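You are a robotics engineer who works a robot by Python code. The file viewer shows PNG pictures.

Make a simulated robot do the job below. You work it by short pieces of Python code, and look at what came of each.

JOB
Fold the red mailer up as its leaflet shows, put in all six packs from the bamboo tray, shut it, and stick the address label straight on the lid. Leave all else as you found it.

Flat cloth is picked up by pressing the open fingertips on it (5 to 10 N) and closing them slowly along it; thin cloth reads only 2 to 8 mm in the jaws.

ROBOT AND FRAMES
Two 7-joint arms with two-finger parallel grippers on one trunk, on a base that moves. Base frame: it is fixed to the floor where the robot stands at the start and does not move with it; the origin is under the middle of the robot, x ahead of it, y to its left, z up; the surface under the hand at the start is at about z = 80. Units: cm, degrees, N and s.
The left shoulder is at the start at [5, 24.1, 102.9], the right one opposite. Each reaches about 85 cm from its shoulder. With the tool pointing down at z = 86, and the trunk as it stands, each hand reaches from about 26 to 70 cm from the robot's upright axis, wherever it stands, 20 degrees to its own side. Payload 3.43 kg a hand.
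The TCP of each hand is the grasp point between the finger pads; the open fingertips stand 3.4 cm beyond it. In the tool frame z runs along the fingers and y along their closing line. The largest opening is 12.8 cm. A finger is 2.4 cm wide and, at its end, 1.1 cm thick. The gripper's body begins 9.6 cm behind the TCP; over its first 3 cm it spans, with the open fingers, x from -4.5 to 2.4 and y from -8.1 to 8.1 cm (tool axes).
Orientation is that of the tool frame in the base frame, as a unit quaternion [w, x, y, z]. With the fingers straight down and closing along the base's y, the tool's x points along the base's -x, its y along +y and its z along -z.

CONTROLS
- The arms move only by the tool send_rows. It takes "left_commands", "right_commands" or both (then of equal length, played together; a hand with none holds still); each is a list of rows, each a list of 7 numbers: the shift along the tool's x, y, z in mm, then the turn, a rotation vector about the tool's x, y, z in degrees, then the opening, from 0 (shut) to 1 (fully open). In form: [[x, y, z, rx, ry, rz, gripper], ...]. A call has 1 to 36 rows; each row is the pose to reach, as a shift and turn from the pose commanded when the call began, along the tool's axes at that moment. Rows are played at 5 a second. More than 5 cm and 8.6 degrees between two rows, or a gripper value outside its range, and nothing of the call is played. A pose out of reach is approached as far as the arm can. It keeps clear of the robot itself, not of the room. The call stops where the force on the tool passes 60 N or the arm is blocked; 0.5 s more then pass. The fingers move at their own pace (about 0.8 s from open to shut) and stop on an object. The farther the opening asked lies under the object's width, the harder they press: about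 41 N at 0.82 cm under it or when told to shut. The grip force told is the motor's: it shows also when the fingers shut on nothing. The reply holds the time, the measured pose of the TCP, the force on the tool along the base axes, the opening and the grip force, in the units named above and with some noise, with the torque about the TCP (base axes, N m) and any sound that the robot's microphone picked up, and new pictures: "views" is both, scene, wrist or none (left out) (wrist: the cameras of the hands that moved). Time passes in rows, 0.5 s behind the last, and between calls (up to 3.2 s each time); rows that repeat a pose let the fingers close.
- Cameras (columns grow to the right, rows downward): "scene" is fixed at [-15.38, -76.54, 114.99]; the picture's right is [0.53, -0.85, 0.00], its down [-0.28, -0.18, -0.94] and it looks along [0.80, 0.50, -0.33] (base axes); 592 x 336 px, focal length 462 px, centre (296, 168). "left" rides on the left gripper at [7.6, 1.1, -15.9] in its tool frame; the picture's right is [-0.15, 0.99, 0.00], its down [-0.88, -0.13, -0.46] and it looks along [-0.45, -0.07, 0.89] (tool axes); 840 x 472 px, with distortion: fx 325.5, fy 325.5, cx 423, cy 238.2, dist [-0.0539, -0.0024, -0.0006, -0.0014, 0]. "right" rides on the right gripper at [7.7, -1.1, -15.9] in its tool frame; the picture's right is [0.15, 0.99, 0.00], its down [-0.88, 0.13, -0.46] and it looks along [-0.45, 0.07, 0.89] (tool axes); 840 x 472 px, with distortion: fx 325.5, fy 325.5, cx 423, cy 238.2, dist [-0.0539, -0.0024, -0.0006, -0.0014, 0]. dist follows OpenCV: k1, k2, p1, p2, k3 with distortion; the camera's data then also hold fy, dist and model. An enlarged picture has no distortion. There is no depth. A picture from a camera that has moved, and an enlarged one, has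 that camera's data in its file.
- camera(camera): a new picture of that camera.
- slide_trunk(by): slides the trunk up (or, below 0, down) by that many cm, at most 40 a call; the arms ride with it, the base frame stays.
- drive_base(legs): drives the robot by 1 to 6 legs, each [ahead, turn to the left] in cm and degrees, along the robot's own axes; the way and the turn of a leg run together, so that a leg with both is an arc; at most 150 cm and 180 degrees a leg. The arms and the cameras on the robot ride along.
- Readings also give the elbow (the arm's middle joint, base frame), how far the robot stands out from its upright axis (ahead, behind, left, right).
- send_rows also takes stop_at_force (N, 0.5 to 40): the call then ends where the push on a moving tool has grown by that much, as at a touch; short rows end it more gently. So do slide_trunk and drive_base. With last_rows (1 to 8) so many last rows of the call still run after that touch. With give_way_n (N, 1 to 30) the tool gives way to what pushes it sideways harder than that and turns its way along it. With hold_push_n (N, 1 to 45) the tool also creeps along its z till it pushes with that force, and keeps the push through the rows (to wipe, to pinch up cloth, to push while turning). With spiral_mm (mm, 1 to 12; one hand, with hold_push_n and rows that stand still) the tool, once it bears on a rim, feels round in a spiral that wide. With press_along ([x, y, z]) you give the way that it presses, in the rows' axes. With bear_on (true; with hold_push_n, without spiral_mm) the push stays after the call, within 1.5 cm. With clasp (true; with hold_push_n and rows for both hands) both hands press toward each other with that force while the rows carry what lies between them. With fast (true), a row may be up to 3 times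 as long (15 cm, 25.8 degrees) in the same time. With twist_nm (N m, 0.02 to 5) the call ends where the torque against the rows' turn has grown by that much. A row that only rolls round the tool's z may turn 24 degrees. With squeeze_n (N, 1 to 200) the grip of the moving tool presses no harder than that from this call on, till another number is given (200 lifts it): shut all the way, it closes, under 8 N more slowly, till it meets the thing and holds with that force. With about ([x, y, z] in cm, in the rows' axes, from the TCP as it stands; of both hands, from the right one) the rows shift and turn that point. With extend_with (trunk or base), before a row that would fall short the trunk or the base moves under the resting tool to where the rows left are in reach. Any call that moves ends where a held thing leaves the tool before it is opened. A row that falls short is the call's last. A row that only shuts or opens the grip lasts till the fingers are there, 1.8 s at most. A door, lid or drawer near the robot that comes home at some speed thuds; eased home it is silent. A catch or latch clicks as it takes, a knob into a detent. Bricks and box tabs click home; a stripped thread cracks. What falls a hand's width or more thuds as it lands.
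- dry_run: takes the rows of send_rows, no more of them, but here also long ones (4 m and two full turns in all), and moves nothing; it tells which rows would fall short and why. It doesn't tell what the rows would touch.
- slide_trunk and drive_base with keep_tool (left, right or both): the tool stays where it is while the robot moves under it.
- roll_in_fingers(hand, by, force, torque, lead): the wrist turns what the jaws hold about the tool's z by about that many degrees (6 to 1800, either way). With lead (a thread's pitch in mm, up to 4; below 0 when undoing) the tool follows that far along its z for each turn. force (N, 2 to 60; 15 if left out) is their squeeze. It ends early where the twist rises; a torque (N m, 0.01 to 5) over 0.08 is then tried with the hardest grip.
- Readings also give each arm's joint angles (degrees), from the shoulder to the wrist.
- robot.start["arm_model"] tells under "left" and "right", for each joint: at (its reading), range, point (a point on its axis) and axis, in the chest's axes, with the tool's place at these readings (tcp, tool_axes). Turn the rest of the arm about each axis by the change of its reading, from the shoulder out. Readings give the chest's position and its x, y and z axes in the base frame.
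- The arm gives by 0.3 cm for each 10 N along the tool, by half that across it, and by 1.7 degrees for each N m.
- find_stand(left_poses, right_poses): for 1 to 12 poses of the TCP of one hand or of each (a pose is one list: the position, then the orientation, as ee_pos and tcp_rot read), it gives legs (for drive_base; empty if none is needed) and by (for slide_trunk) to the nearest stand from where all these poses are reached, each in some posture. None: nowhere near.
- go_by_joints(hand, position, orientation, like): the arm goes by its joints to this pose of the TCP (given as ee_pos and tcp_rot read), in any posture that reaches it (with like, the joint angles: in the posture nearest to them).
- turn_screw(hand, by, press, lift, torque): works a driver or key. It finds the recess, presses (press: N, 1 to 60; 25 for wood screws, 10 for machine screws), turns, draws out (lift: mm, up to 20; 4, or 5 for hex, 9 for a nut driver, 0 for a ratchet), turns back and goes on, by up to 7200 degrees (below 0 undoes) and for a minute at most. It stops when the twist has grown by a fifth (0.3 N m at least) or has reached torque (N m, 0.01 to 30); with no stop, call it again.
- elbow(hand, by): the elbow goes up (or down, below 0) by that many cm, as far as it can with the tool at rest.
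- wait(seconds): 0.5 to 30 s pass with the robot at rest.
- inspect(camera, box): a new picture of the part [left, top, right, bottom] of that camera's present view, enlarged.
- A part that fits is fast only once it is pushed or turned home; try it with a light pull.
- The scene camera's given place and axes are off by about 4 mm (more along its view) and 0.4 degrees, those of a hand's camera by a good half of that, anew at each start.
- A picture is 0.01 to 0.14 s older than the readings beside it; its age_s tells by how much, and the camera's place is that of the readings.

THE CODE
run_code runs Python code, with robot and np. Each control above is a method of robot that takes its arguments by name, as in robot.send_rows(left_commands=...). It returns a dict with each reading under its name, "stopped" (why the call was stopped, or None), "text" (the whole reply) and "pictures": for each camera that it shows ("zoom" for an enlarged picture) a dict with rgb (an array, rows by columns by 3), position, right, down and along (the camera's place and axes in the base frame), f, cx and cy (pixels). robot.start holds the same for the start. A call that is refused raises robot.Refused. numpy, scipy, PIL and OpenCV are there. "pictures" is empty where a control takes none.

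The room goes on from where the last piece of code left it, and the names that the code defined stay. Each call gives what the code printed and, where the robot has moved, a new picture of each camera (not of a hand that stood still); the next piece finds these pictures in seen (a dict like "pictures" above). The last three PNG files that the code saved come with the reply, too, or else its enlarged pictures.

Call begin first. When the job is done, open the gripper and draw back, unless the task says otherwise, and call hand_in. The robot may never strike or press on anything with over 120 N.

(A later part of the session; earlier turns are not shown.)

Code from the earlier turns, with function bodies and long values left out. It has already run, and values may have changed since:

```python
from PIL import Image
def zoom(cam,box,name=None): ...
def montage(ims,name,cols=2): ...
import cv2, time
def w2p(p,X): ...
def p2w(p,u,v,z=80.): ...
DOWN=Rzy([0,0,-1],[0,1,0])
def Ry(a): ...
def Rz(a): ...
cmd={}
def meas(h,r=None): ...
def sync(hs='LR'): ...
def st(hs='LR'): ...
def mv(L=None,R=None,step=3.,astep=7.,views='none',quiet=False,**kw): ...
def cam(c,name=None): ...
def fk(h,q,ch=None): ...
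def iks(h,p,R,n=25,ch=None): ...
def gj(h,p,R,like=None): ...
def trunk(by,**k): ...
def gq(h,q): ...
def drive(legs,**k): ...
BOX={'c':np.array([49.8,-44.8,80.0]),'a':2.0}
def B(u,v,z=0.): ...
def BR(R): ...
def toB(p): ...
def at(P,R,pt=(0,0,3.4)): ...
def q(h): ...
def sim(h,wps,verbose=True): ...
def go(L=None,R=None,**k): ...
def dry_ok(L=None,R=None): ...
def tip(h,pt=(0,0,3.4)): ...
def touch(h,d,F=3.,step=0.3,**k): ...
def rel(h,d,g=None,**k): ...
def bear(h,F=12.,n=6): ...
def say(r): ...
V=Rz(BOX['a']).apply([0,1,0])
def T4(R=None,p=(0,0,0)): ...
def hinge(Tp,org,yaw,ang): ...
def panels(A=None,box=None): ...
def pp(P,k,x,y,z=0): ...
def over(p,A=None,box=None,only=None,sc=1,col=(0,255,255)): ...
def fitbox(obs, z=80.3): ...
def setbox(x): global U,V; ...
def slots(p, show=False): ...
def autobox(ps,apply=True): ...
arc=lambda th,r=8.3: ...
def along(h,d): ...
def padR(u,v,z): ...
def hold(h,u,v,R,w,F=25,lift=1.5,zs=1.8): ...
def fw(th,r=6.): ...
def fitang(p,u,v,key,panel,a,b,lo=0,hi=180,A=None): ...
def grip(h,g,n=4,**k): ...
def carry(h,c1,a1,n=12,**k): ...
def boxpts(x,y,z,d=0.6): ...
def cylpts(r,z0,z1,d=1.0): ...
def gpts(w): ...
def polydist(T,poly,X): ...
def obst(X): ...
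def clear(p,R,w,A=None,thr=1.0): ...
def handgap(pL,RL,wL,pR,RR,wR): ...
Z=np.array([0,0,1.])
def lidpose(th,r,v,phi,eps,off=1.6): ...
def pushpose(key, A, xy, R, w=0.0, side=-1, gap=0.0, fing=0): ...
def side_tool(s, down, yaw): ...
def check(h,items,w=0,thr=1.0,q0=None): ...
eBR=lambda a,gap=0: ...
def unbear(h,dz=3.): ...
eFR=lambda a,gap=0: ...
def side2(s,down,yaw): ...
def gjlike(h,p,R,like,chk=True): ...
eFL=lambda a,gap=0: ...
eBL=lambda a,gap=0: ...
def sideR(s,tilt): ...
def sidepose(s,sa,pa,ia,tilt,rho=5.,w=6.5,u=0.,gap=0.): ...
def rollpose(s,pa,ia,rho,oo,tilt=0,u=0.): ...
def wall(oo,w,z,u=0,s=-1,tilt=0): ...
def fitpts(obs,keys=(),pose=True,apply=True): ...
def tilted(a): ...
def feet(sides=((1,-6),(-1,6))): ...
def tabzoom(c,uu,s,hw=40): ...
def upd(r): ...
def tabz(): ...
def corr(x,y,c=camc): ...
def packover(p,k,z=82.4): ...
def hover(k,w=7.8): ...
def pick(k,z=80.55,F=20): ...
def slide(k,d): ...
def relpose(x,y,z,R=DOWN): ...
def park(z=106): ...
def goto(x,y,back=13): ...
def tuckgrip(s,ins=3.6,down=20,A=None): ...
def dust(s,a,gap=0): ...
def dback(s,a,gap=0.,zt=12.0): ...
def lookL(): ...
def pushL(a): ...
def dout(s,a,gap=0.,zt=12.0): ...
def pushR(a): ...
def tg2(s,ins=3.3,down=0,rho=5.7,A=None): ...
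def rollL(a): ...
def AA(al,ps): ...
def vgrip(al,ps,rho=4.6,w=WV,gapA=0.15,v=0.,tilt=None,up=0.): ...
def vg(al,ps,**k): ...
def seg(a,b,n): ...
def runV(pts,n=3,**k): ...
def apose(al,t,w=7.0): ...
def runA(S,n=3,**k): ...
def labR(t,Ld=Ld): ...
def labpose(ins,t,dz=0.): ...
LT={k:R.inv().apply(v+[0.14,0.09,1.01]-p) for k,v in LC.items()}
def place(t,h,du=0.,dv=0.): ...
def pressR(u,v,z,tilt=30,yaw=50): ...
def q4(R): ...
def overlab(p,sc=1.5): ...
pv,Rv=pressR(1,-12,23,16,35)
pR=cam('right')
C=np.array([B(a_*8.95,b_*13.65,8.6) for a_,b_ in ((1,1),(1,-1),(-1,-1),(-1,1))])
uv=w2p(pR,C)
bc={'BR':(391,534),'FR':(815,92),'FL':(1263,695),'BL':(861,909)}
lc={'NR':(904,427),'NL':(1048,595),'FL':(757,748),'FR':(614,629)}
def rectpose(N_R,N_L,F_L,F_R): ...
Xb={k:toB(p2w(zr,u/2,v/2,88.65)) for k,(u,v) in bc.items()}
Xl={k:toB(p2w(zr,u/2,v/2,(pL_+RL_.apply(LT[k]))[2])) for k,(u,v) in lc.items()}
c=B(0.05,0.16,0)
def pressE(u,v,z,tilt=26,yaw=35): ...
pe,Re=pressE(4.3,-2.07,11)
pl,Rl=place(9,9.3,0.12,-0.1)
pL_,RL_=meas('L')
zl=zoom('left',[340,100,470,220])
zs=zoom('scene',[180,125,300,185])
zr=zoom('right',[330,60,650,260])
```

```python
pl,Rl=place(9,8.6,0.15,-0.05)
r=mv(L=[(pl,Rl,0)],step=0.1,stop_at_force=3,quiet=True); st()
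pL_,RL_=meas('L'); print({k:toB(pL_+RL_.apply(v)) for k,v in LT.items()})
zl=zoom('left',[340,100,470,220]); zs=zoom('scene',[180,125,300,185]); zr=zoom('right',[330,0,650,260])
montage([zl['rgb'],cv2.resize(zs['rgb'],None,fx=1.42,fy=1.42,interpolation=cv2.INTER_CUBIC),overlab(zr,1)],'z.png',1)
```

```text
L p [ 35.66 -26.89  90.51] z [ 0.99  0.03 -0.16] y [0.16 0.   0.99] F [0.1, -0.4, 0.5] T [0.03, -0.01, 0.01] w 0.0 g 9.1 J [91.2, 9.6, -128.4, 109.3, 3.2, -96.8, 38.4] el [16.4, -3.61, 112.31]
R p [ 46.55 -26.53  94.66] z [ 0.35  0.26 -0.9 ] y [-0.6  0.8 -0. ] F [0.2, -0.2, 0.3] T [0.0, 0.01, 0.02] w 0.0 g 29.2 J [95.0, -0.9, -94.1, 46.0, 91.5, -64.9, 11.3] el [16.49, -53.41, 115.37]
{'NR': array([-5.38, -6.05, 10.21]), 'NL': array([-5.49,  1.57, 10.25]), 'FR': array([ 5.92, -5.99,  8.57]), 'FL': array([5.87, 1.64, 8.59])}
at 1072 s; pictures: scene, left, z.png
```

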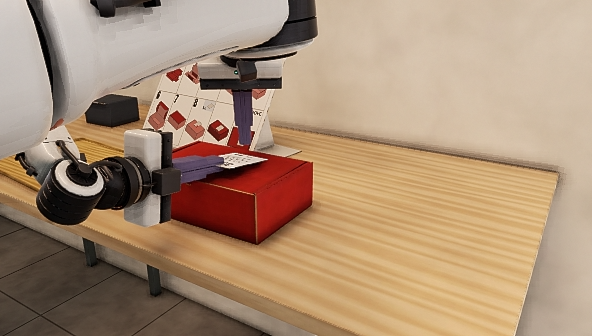

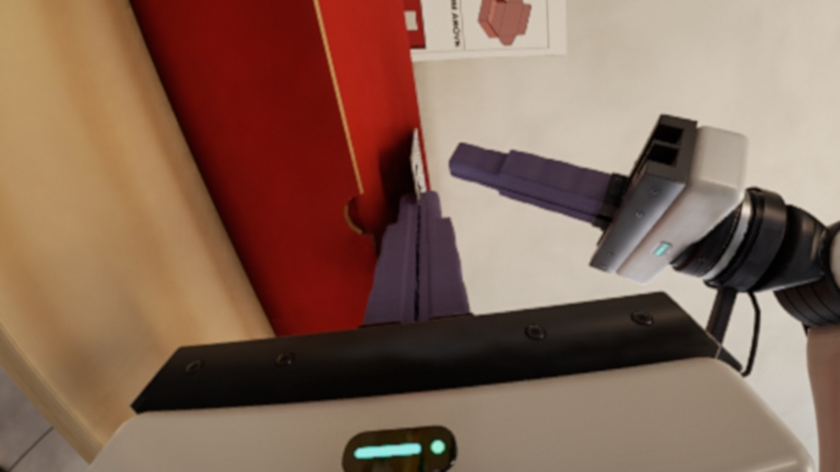

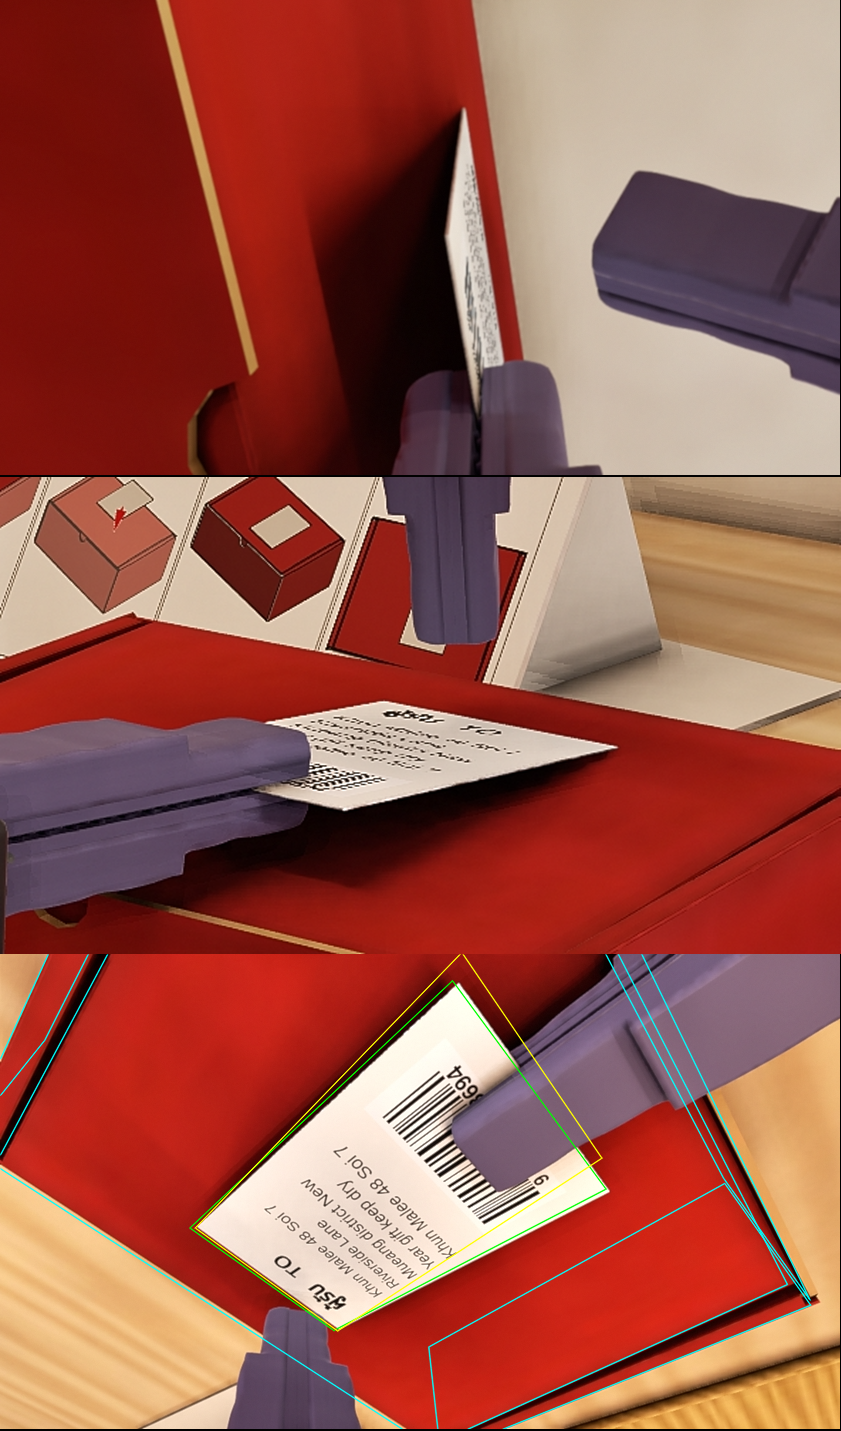

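```python
pe,Re=pressE(4.7,-2.4,9.6)
mv(R=[(pe,Re,0)],step=0.5,quiet=True)
r=touch('R',[0,0,-1.5],F=2.5,step=0.07); st()
p,R=meas('R'); print(toB(p+R.apply([1.1,0,3.4])))
zl=zoom('left',[340,100,470,220]); zs=zoom('scene',[180,125,300,185]); zr=zoom('right',[330,0,650,260])
montage([zl['rgb'],cv2.resize(zs['rgb'],None,fx=1.42,fy=1.42,interpolation=cv2.INTER_CUBIC),overlab(zr,1)],'z.png',1)
```

```text
STOPPED stopped in row 17 (right hand): the force on the tool changed by as much as was asked; the commanded pose now lies on the row's line, as far along as the tool got
L p [ 35.64 -26.9   90.51] z [ 0.99  0.03 -0.16] y [0.16 0.   0.99] F [-0.7, 0.0, -0.8] T [0.04, 0.01, -0.02] w 0.0 g 8.7 J [91.2, 9.6, -128.4, 109.3, 3.2, -96.8, 38.4] el [16.4, -3.61, 112.31]
R p [ 47.06 -26.8   92.29] z [ 0.35  0.26 -0.9 ] y [-0.6  0.8 -0. ] F [0.1, -0.1, 0.9] T [0.02, 0.01, 0.02] w 0.0 g 29.6 J [92.5, -0.9, -94.3, 45.0, 90.2, -63.1, 10.4] el [16.31, -53.18, 114.22]
[ 4.88 -2.24  8.75]
at 1076 s; pictures: scene, right, z.png
```

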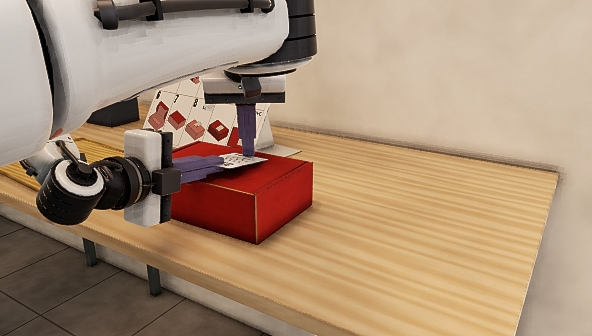

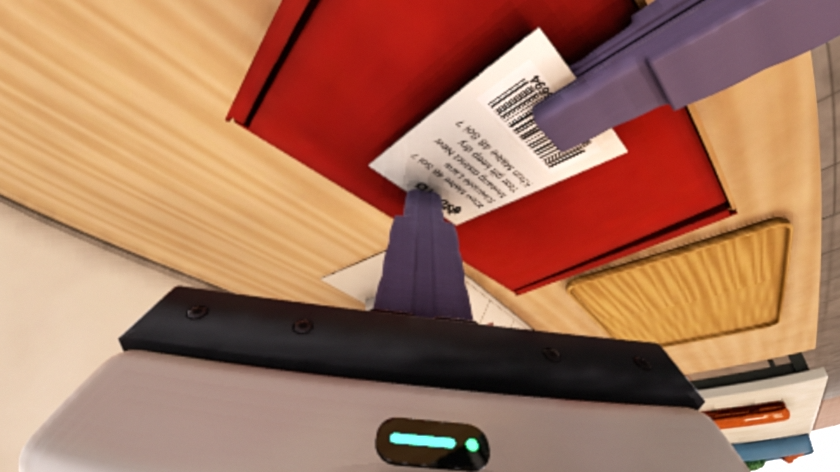

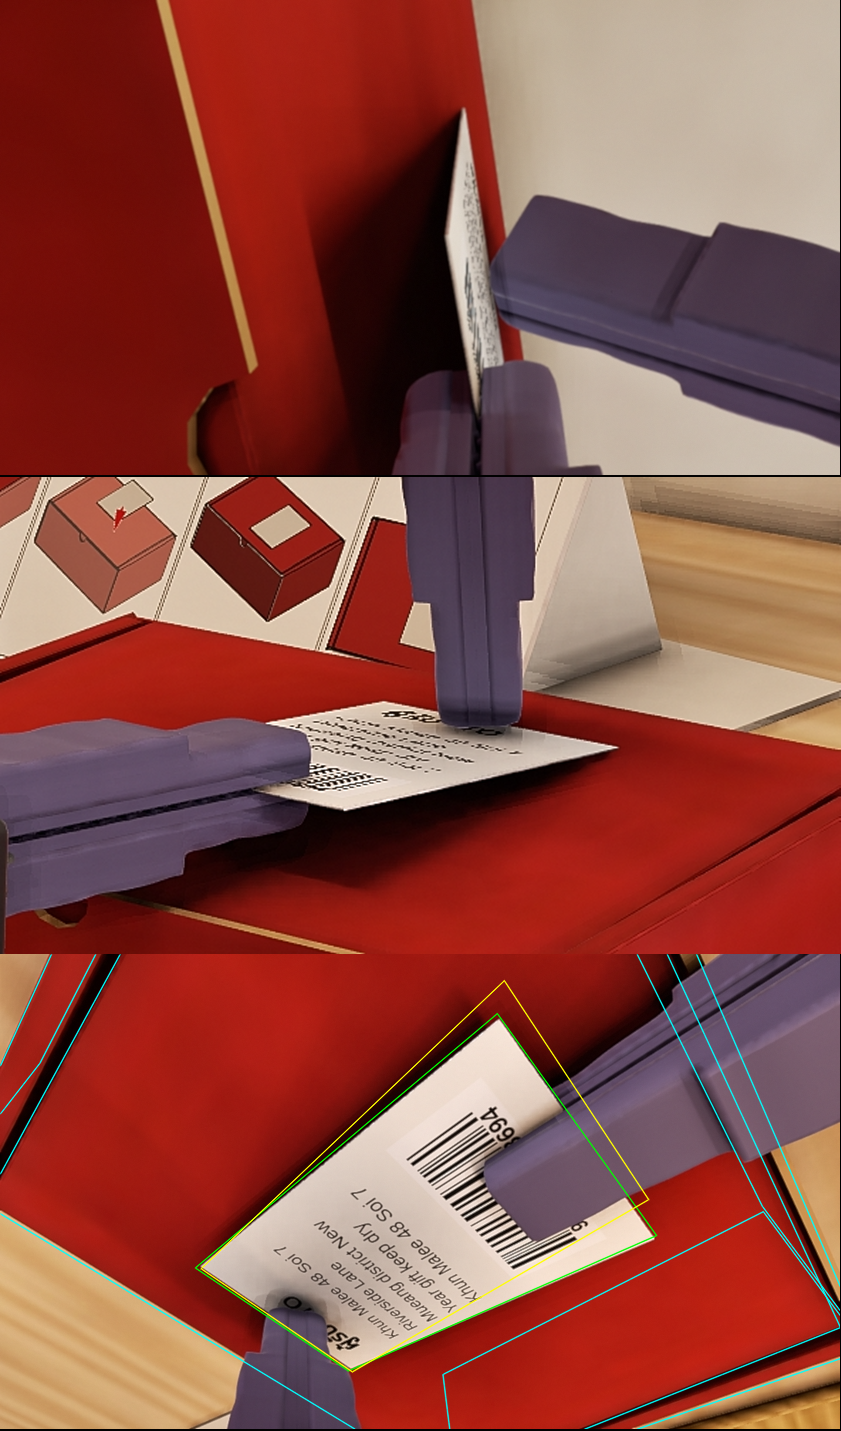

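```python
bear('R',5,6)
p,R,g=cmd['L']; d=R.apply([0,0,1])
mv(L=[(p+Z*0.25,R,0.065)]*4,quiet=True); st()
zl0=zoom('left',[340,100,470,220])
p=p+Z*0.25
mv(L=[(p-d*2.6,R,0.065)],step=0.2,quiet=True); st()
mv(L=[(p-d*5+Z*1,R,0.065)],step=0.6,quiet=True); st()
zl=zoom('left',[300,80,470,220]); zs=zoom('scene',[180,125,300,185]); zr=zoom('right',[330,0,650,260])
montage([zl0['rgb'],zl['rgb'],cv2.resize(zs['rgb'],None,fx=1.42,fy=1.42,interpolation=cv2.INTER_CUBIC),overlab(zr,1)],'z.png',2)
```

```text
L p [ 35.82 -26.71  90.78] z [ 0.99  0.03 -0.16] y [0.16 0.   0.99] F [-0.5, 0.1, -1.0] T [0.01, -0.01, 0.01] w 0.81 g 0.5 J [91.5, 9.8, -128.2, 109.6, 3.3, -96.7, 38.2] el [16.14, -3.79, 112.33]
R p [ 47.03 -26.81  92.25] z [ 0.35  0.26 -0.9 ] y [-0.59  0.8   0.  ] F [-1.2, 0.3, 4.6] T [0.02, 0.0, 0.01] w 0.0 g 29.3 J [92.4, -0.7, -94.3, 45.4, 90.1, -62.9, 10.6] el [16.37, -53.36, 113.73]
L p [ 33.09 -26.84  91.28] z [ 0.99  0.03 -0.16] y [0.16 0.   0.99] F [-0.4, 0.5, 1.0] T [-0.02, -0.01, 0.0] w 0.8 g 0.1 J [91.0, 9.5, -127.6, 114.2, 3.2, -101.9, 37.8] el [16.21, -3.85, 112.12]
R p [ 46.85 -26.94  92.11] z [ 0.35  0.26 -0.9 ] y [-0.6  0.8 -0. ] F [-0.2, -1.5, 3.3] T [-0.01, -0.03, -0.01] w 0.0 g 29.8 J [92.2, -0.6, -94.4, 45.6, 89.9, -62.8, 10.8] el [16.55, -53.17, 114.04]
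L p [ 30.85 -27.05  92.57] z [ 0.99  0.03 -0.16] y [0.16 0.   0.99] F [0.1, 0.4, 0.8] T [0.02, 0.02, 0.04] w 0.8 g 0.1 J [92.3, 8.9, -126.6, 119.2, 5.1, -106.6, 37.8] el [16.35, -4.24, 112.89]
R p [ 46.85 -26.95  92.1 ] z [ 0.35  0.26 -0.9 ] y [-0.6  0.8 -0. ] F [0.0, -1.2, 5.1] T [0.0, -0.01, -0.02] w 0.0 g 29.9 J [92.3, -0.5, -94.3, 45.8, 89.9, -62.8, 10.8] el [16.55, -53.17, 114.04]
at 1083 s; pictures: scene, left, z.png
```

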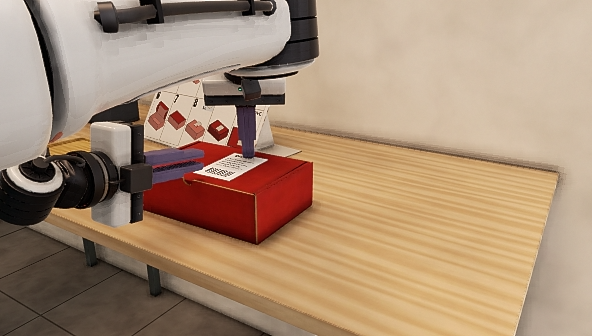

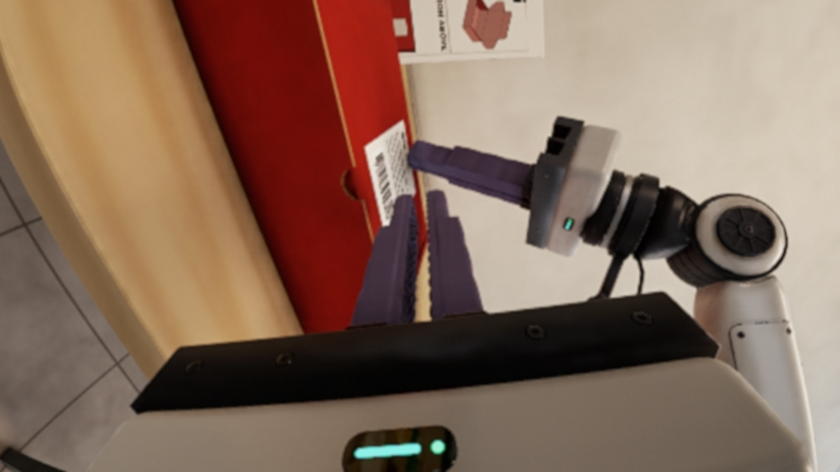

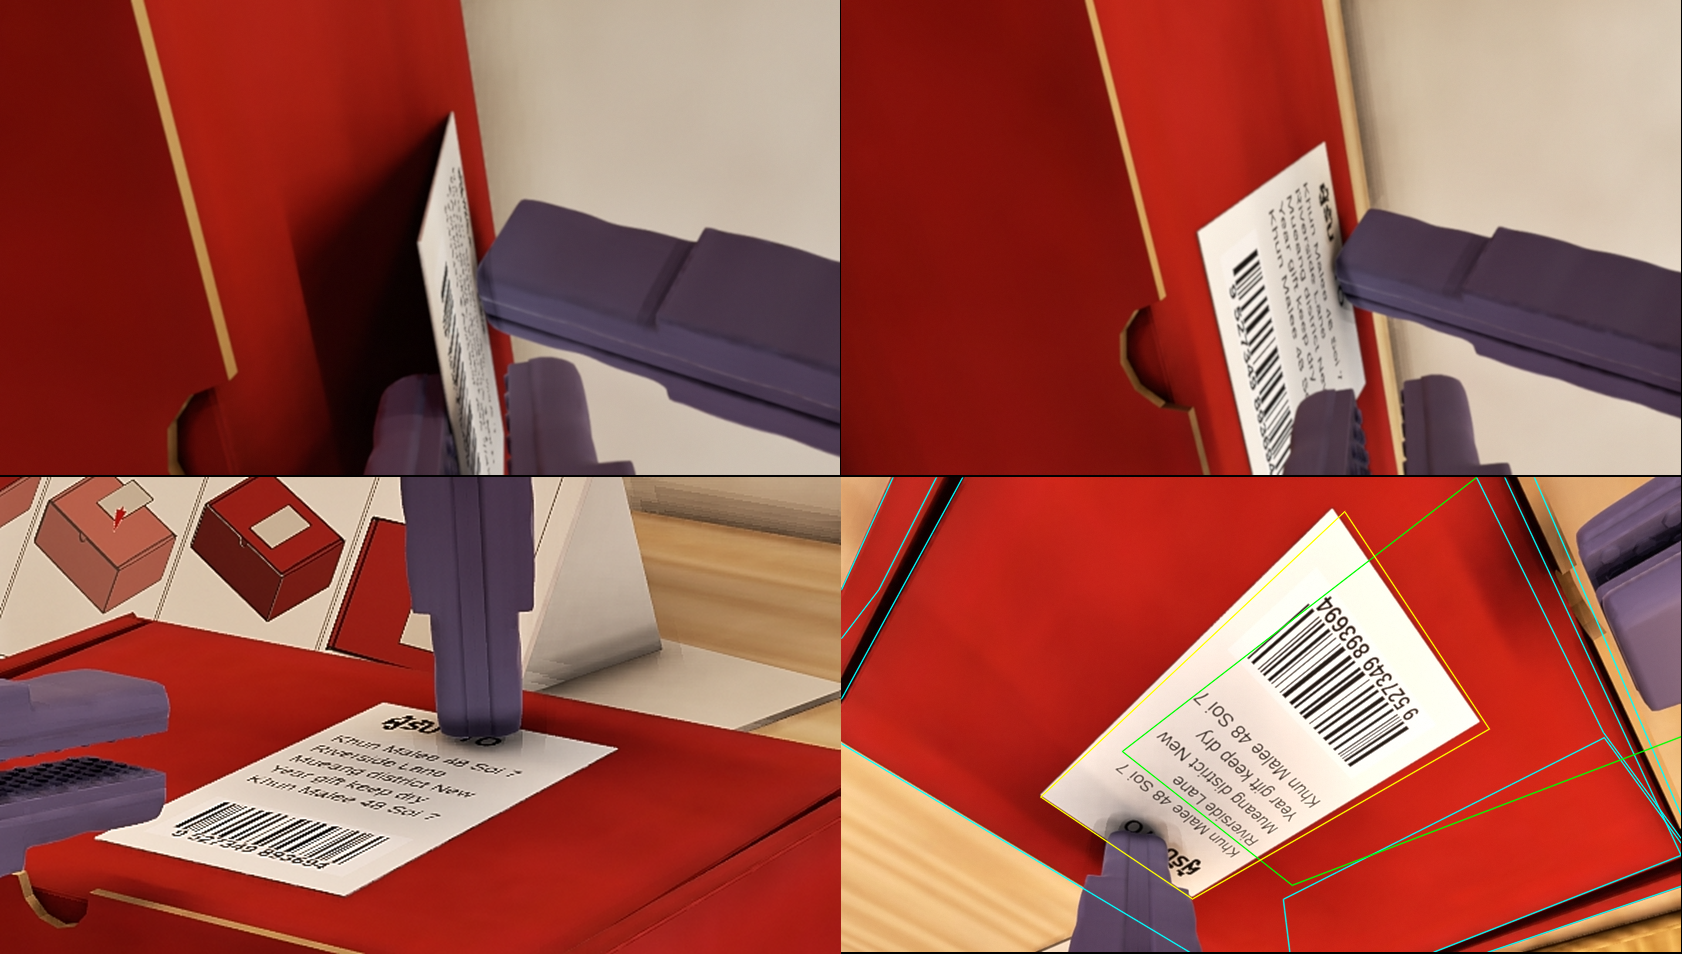

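```python
p,R,g=cmd['L']
go(L=[(p+[0,4,8],R,0.065),(np.array([30,-12,108.]),Ry(-45)*Rz(-90)*DOWN,0.5)])
def pushR(F,n=7):
    p,R,g=cmd['R']; d=R.inv().apply([0,0,-1])
    r=mv(R=[(p,R,g)]*n,hold_push_n=F,press_along=[float(x) for x in d],quiet=True); sync('R')
    p,R=meas('R'); return toB(p+R.apply([1.1,0,3.4])),r['right_force']
sync('R'); print(pushR(10))
lidz=lambda u: 8.55+(u-4.8)*0.036
for u,v in ((0,0),(-4.3,0),(-4.3,-2.4),(0,-2.4),(4.3,-2.4),(4.3,2.4),(0,2.4),(-4.3,2.4),(-2.1,0),(2.1,0)):
    p,R,g=cmd['R']
    pe,Re=pressE(u,v-2.07,lidz(u)+0.15,24,35)
    go(R=[(p+Z*1.5,R,0),(pe+Z*1.3,Re,0),(pe+Z*0.3,Re,0)],step=1.2)
    print(u,v,pushR(10,9))
p,R,g=cmd['R']; mv(R=[(p+Z*2,R,0)],step=0.7,quiet=True)
pv,Rv=pressR(1,-12,23,16,35)
go(R=[(pv,Rv,0.9)])
zr=zoom('right',[uv[:,0].min()-10,max(0,uv[:,1].min()-10),uv[:,0].max()+10,uv[:,1].max()+10])
Image.fromarray(cv2.resize(zr['rgb'],None,fx=2,fy=2,interpolation=cv2.INTER_CUBIC)).save('a.png')
```

```text
(array([ 4.67, -2.38,  8.54]), [-0.1, -0.9, 9.5])
0 0 (array([ 0.07, -2.04,  8.35]), [-1.3, -0.7, 9.6])
-4.3 0 (array([-4.28, -2.07,  8.25]), [-0.8, -2.3, 9.7])
-4.3 -2.4 (array([-4.33, -4.68,  8.36]), [-1.5, -1.4, 11.5])
0 -2.4 (array([ 0.02, -4.24,  8.41]), [-0.9, -1.3, 9.5])
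4.3 -2.4 (array([ 4.45, -4.64,  8.62]), [-2.6, -0.1, 9.2])
4.3 2.4 (array([4.15, 0.44, 8.61]), [-1.6, -1.2, 9.8])
0 2.4 (array([-0.02,  0.42,  8.48]), [0.3, -0.2, 9.8])
-4.3 2.4 (array([-4.45,  0.3 ,  8.3 ]), [0.4, -1.0, 10.6])
-2.1 0 (array([-1.99, -2.06,  8.35]), [-2.0, -1.1, 10.4])
2.1 0 (array([ 2.04, -2.19,  8.51]), [-0.9, -0.8, 8.8])
at 1127 s; pictures: scene, right, left, a.png
```

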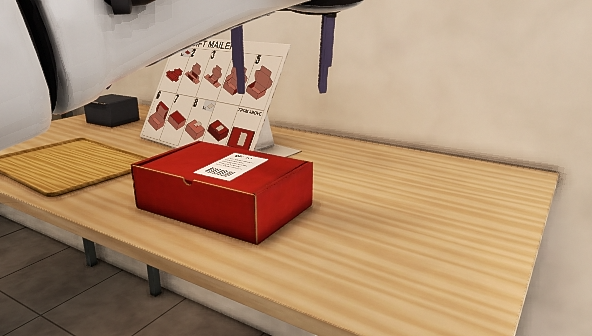

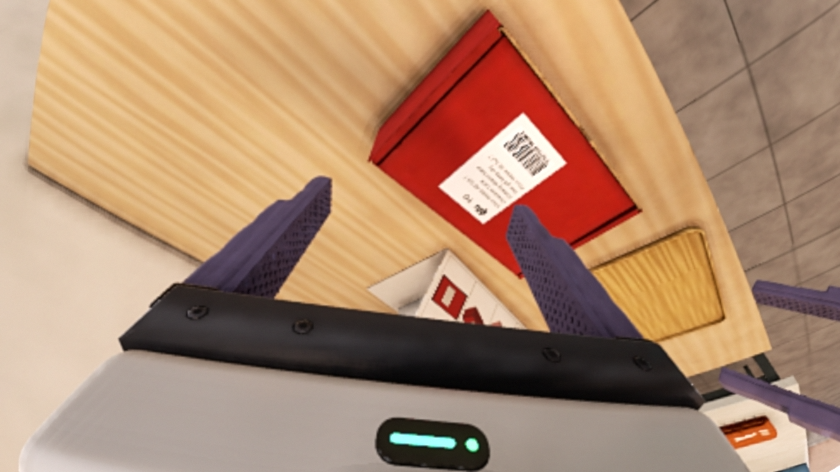

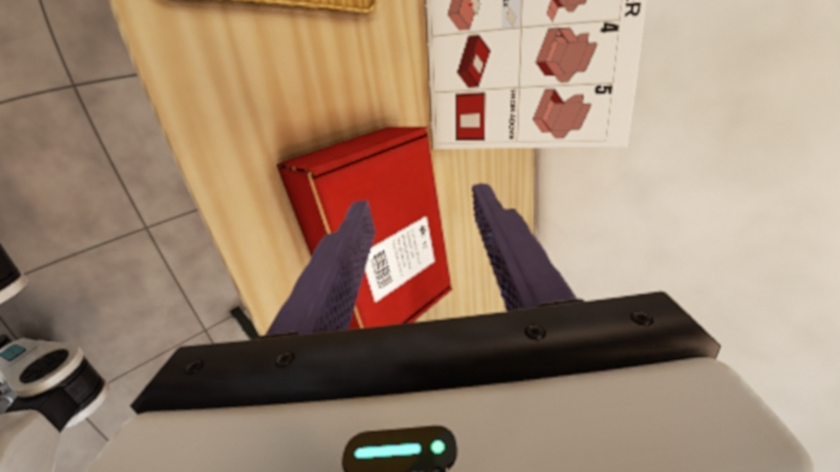

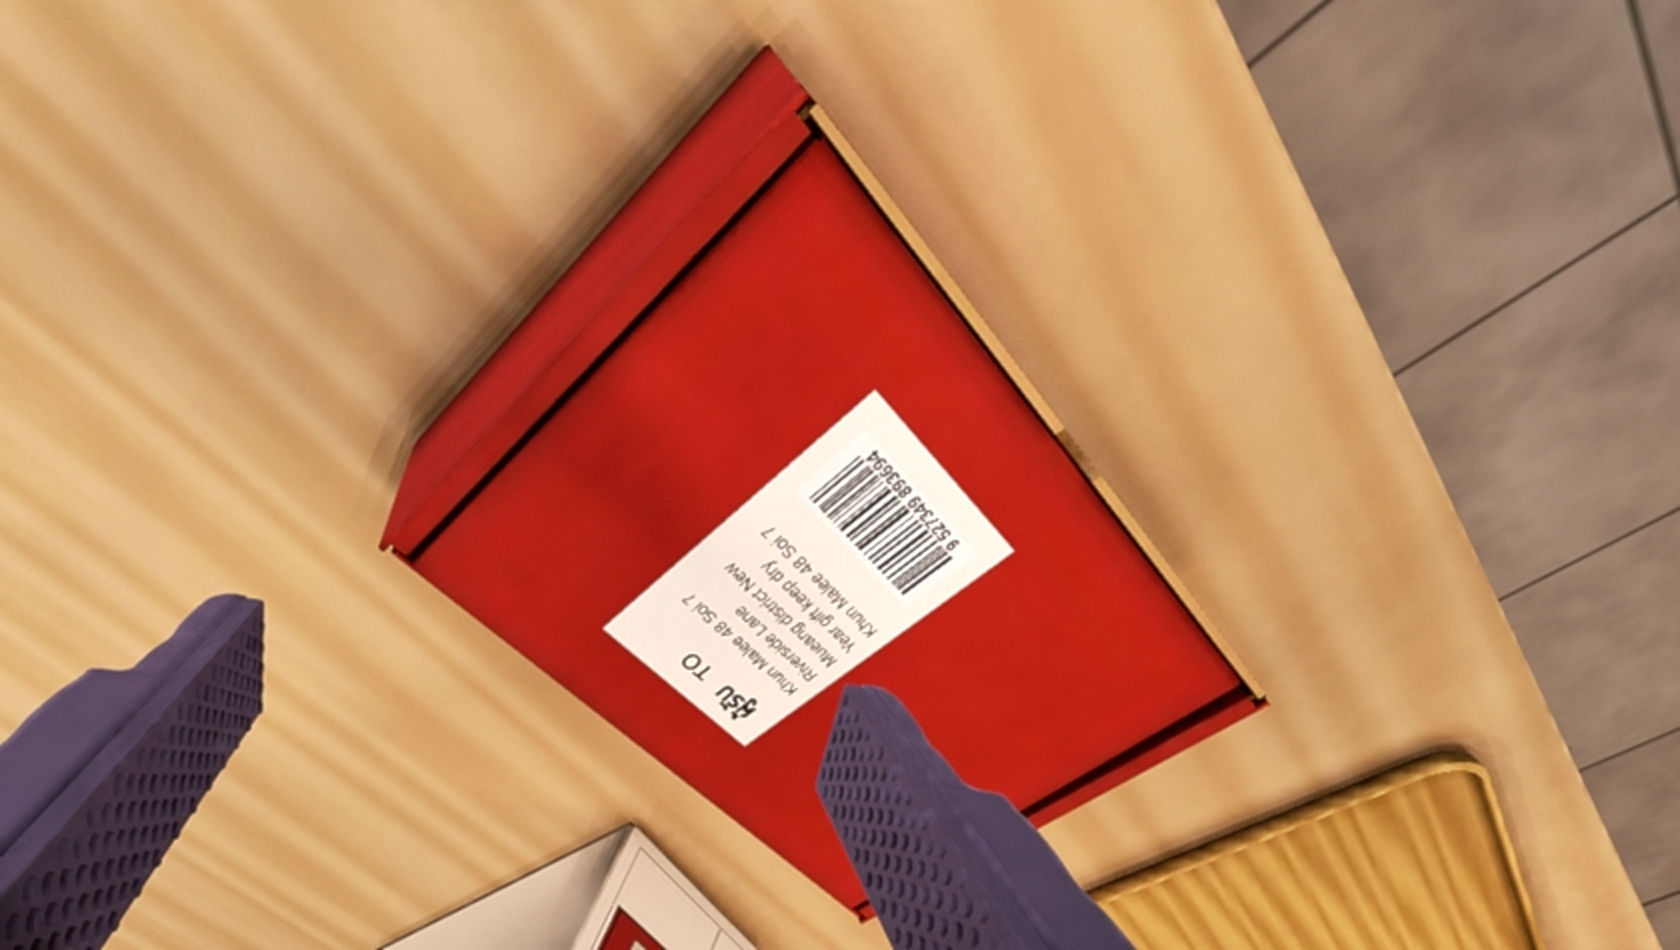

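```python
def measlab(zr,bc,lc):
    Xb={k:toB(p2w(zr,u/2,v/2,88.65)) for k,(u,v) in bc.items()}
    Xl={k:toB(p2w(zr,u/2,v/2,88.7 if k[0]=='F' else 88.3)) for k,(u,v) in lc.items()}
    print('box',rectpose(Xb['FR'],Xb['FL'],Xb['BL'],Xb['BR']))
    print('label',rectpose(Xl['NR'],Xl['NL'],Xl['FL'],Xl['FR']))
measlab(zr,{'BR':(380,549),'FR':(808,96),'FL':(1268,703),'BL':(861,921)},{'NR':(875,390),'NL':(1014,551),'FL':(745,746),'FR':(603,629)})
zr_before=zr
pe,Re=pressE(0,-2.07,lidz(0)+0.15,24,35)
go(R=[(pe+Z*5,Re,0),(pe+Z*0.3,Re,0)],step=2)
print(pushR(3,8))
p,R,g=cmd['R']; d=R.inv().apply([0,0,-1])
r=mv(R=[(p-V*0.7,R,0)],step=0.07,hold_push_n=3,press_along=[float(x) for x in d],quiet=True); sync('R'); st()
p,R,g=cmd['R']; mv(R=[(p+Z*2,R,0)],step=0.7,quiet=True)
go(R=[(pv,Rv,0.9)])
zr=zoom('right',[uv[:,0].min()-10,max(0,uv[:,1].min()-10),uv[:,0].max()+10,uv[:,1].max()+10])
Image.fromarray(cv2.resize(zr['rgb'],None,fx=2,fy=2,interpolation=cv2.INTER_CUBIC)).save('a.png')
```

```text
box (array([-0.11, -0.22,  8.65]), np.float64(-0.31287287997448016), np.float64(0.16218069310324018), np.float64(17.305081175623158), np.float64(26.459490655927176))
label (array([-0.03, -2.3 ,  8.5 ]), np.float64(0.05020283212957989), np.float64(0.37304193946071273), np.float64(11.274197008463208), np.float64(7.5713416765390305))
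(array([-0.05, -2.15,  8.47]), [0.3, 0.1, 3.1])
L p [ 30.12 -12.11 107.91] z [ 0.71 -0.   -0.7 ] y [0.7  0.   0.71] F [0.2, 0.2, 0.3] T [-0.04, 0.0, 0.01] w 6.43 g 0.0 J [127.6, 51.7, -106.6, 127.2, 72.0, -75.1, -11.4] el [1.74, 15.69, 124.78]
R p [ 42.11 -27.32  92.1 ] z [ 0.32  0.24 -0.92] y [-0.6  0.8  0. ] F [-0.1, 2.1, 1.3] T [0.07, -0.05, 0.01] w 0.0 g 30.6 J [87.6, 6.2, -84.0, 63.0, 77.0, -71.6, 21.0] el [16.37, -56.99, 111.67]
at 1136 s; pictures: scene, right, a.png
```

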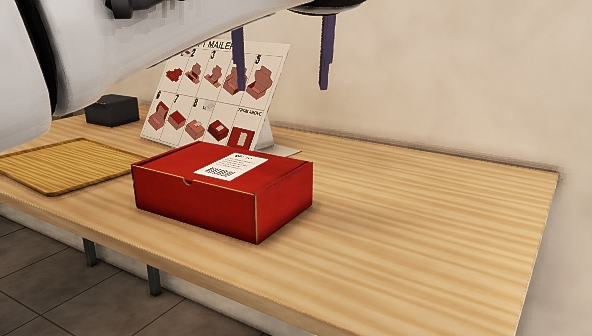

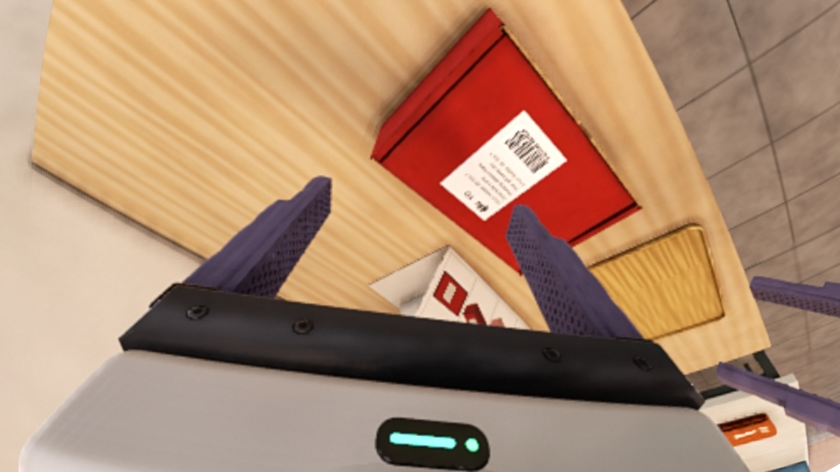

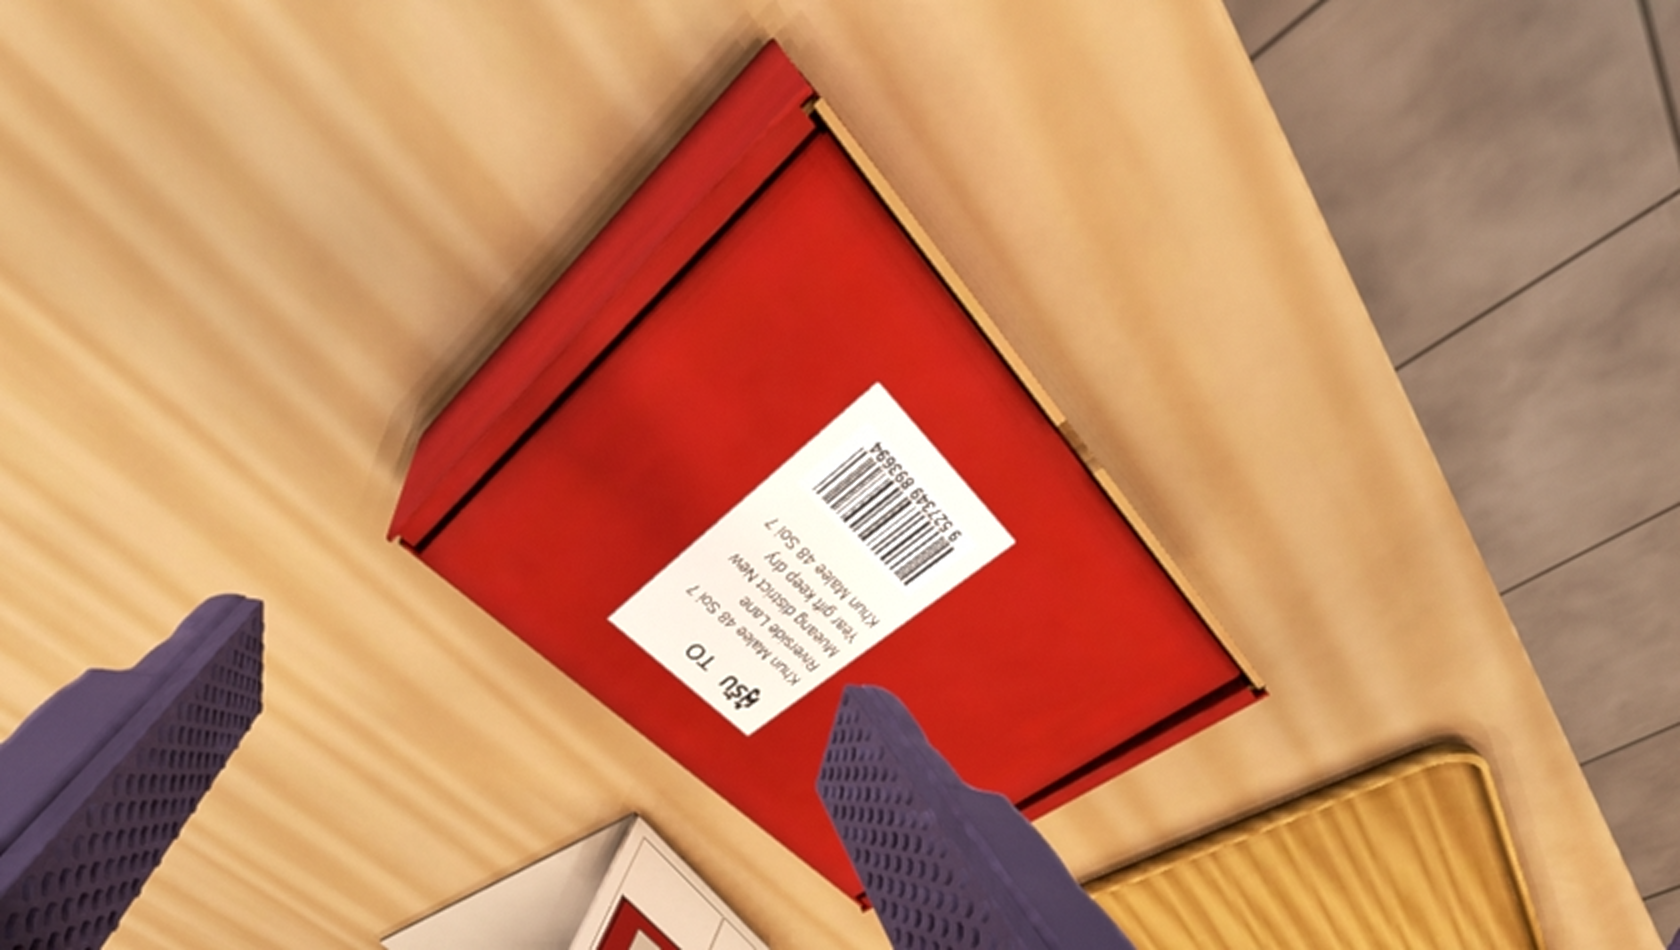

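```python
measlab(zr,{'BR':(388,540),'FR':(813,91),'FL':(1268,693),'BL':(863,911)},{'NR':(878,382),'NL':(1016,541),'FL':(748,736),'FR':(608,619)})
go(L=[(*relpose(36,22,112,Ry(-20)*DOWN),1.0)],R=[(*relpose(38,-22,112,Ry(-20)*DOWN),1.0)],squeeze_n=200)
robot.wait(seconds=15); st()
zs=zoom('scene',[120,125,320,250]); pS=cam('scene'); p0=robot.start['pictures']['scene']
montage([cv2.resize(p0['rgb'],None,fx=1.42,fy=1.42),cv2.resize(pS['rgb'],None,fx=1.42,fy=1.42),cv2.resize(zs['rgb'],None,fx=1.42,fy=1.42,interpolation=cv2.INTER_CUBIC)],'z.png',1)
```

```text
box (array([-0.16,  0.15,  8.65]), np.float64(-0.13962726106922219), np.float64(0.2121703658450469), np.float64(17.418601380339993), np.float64(26.598057293701864))
label (array([-0.08, -1.97,  8.5 ]), np.float64(0.18296169250860897), np.float64(0.4604798813463224), np.float64(11.348017692172023), np.float64(7.602482675439715))
L p [ 16.52  -9.63 112.03] z [ 0.35  0.   -0.94] y [-0.  1. -0.] F [-0.5, -0.8, 0.2] T [0.02, 0.02, 0.01] w 12.75 g 0.0 J [138.6, 57.0, -96.8, 125.8, 112.4, -94.9, 69.1] el [-2.32, 17.59, 126.68]
R p [ 18.75 -53.61 112.01] z [ 0.34  0.   -0.94] y [-0.  1.  0.] F [-0.5, -0.3, 0.0] T [-0.01, -0.01, 0.0] w 12.78 g 0.2 J [117.8, 55.1, -75.8, 122.0, 105.2, -104.8, 69.4] el [2.45, -80.05, 122.05]
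at 1154 s; pictures: scene, right, left, z.png
```

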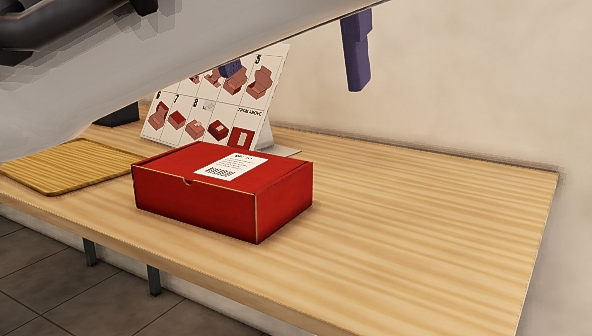

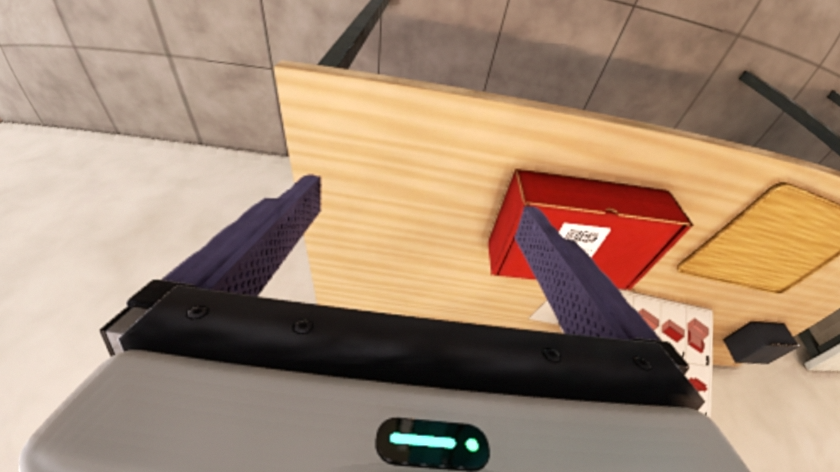

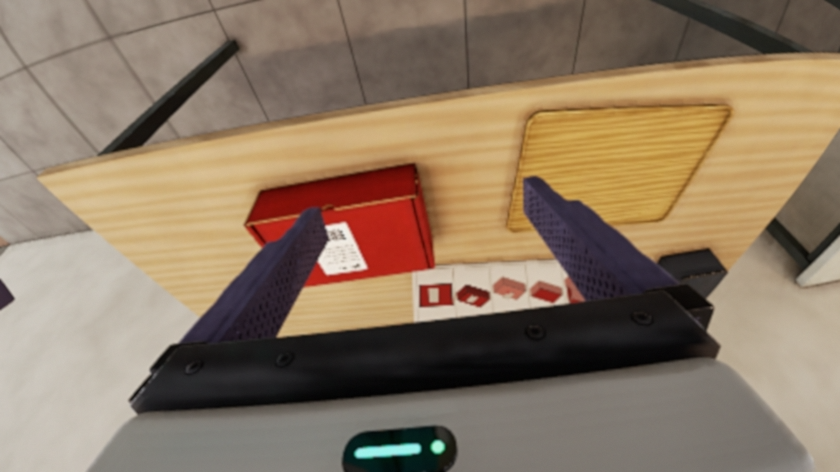

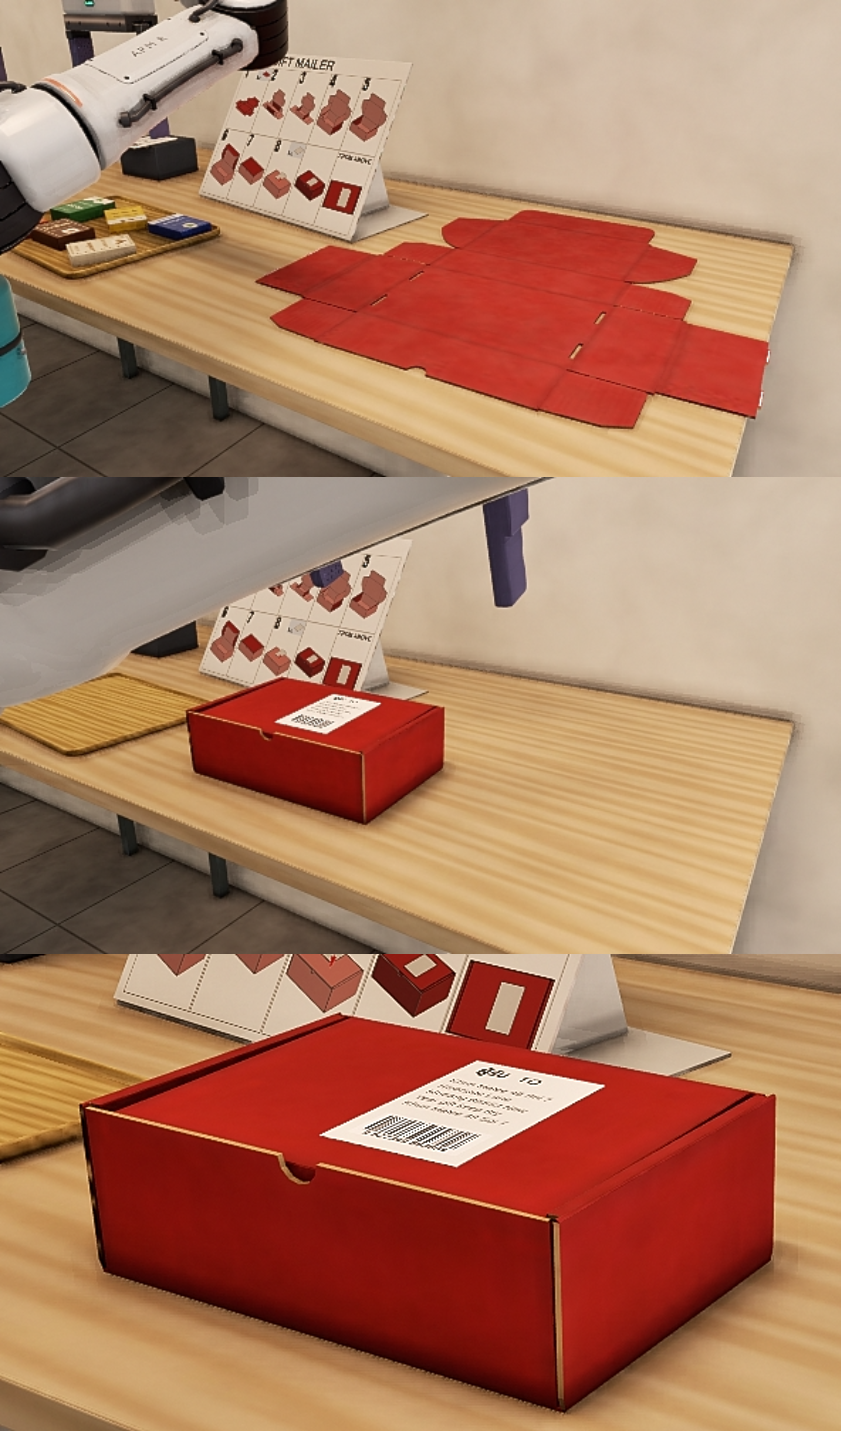

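Request:
hand_in()

```text
Handed in.
```

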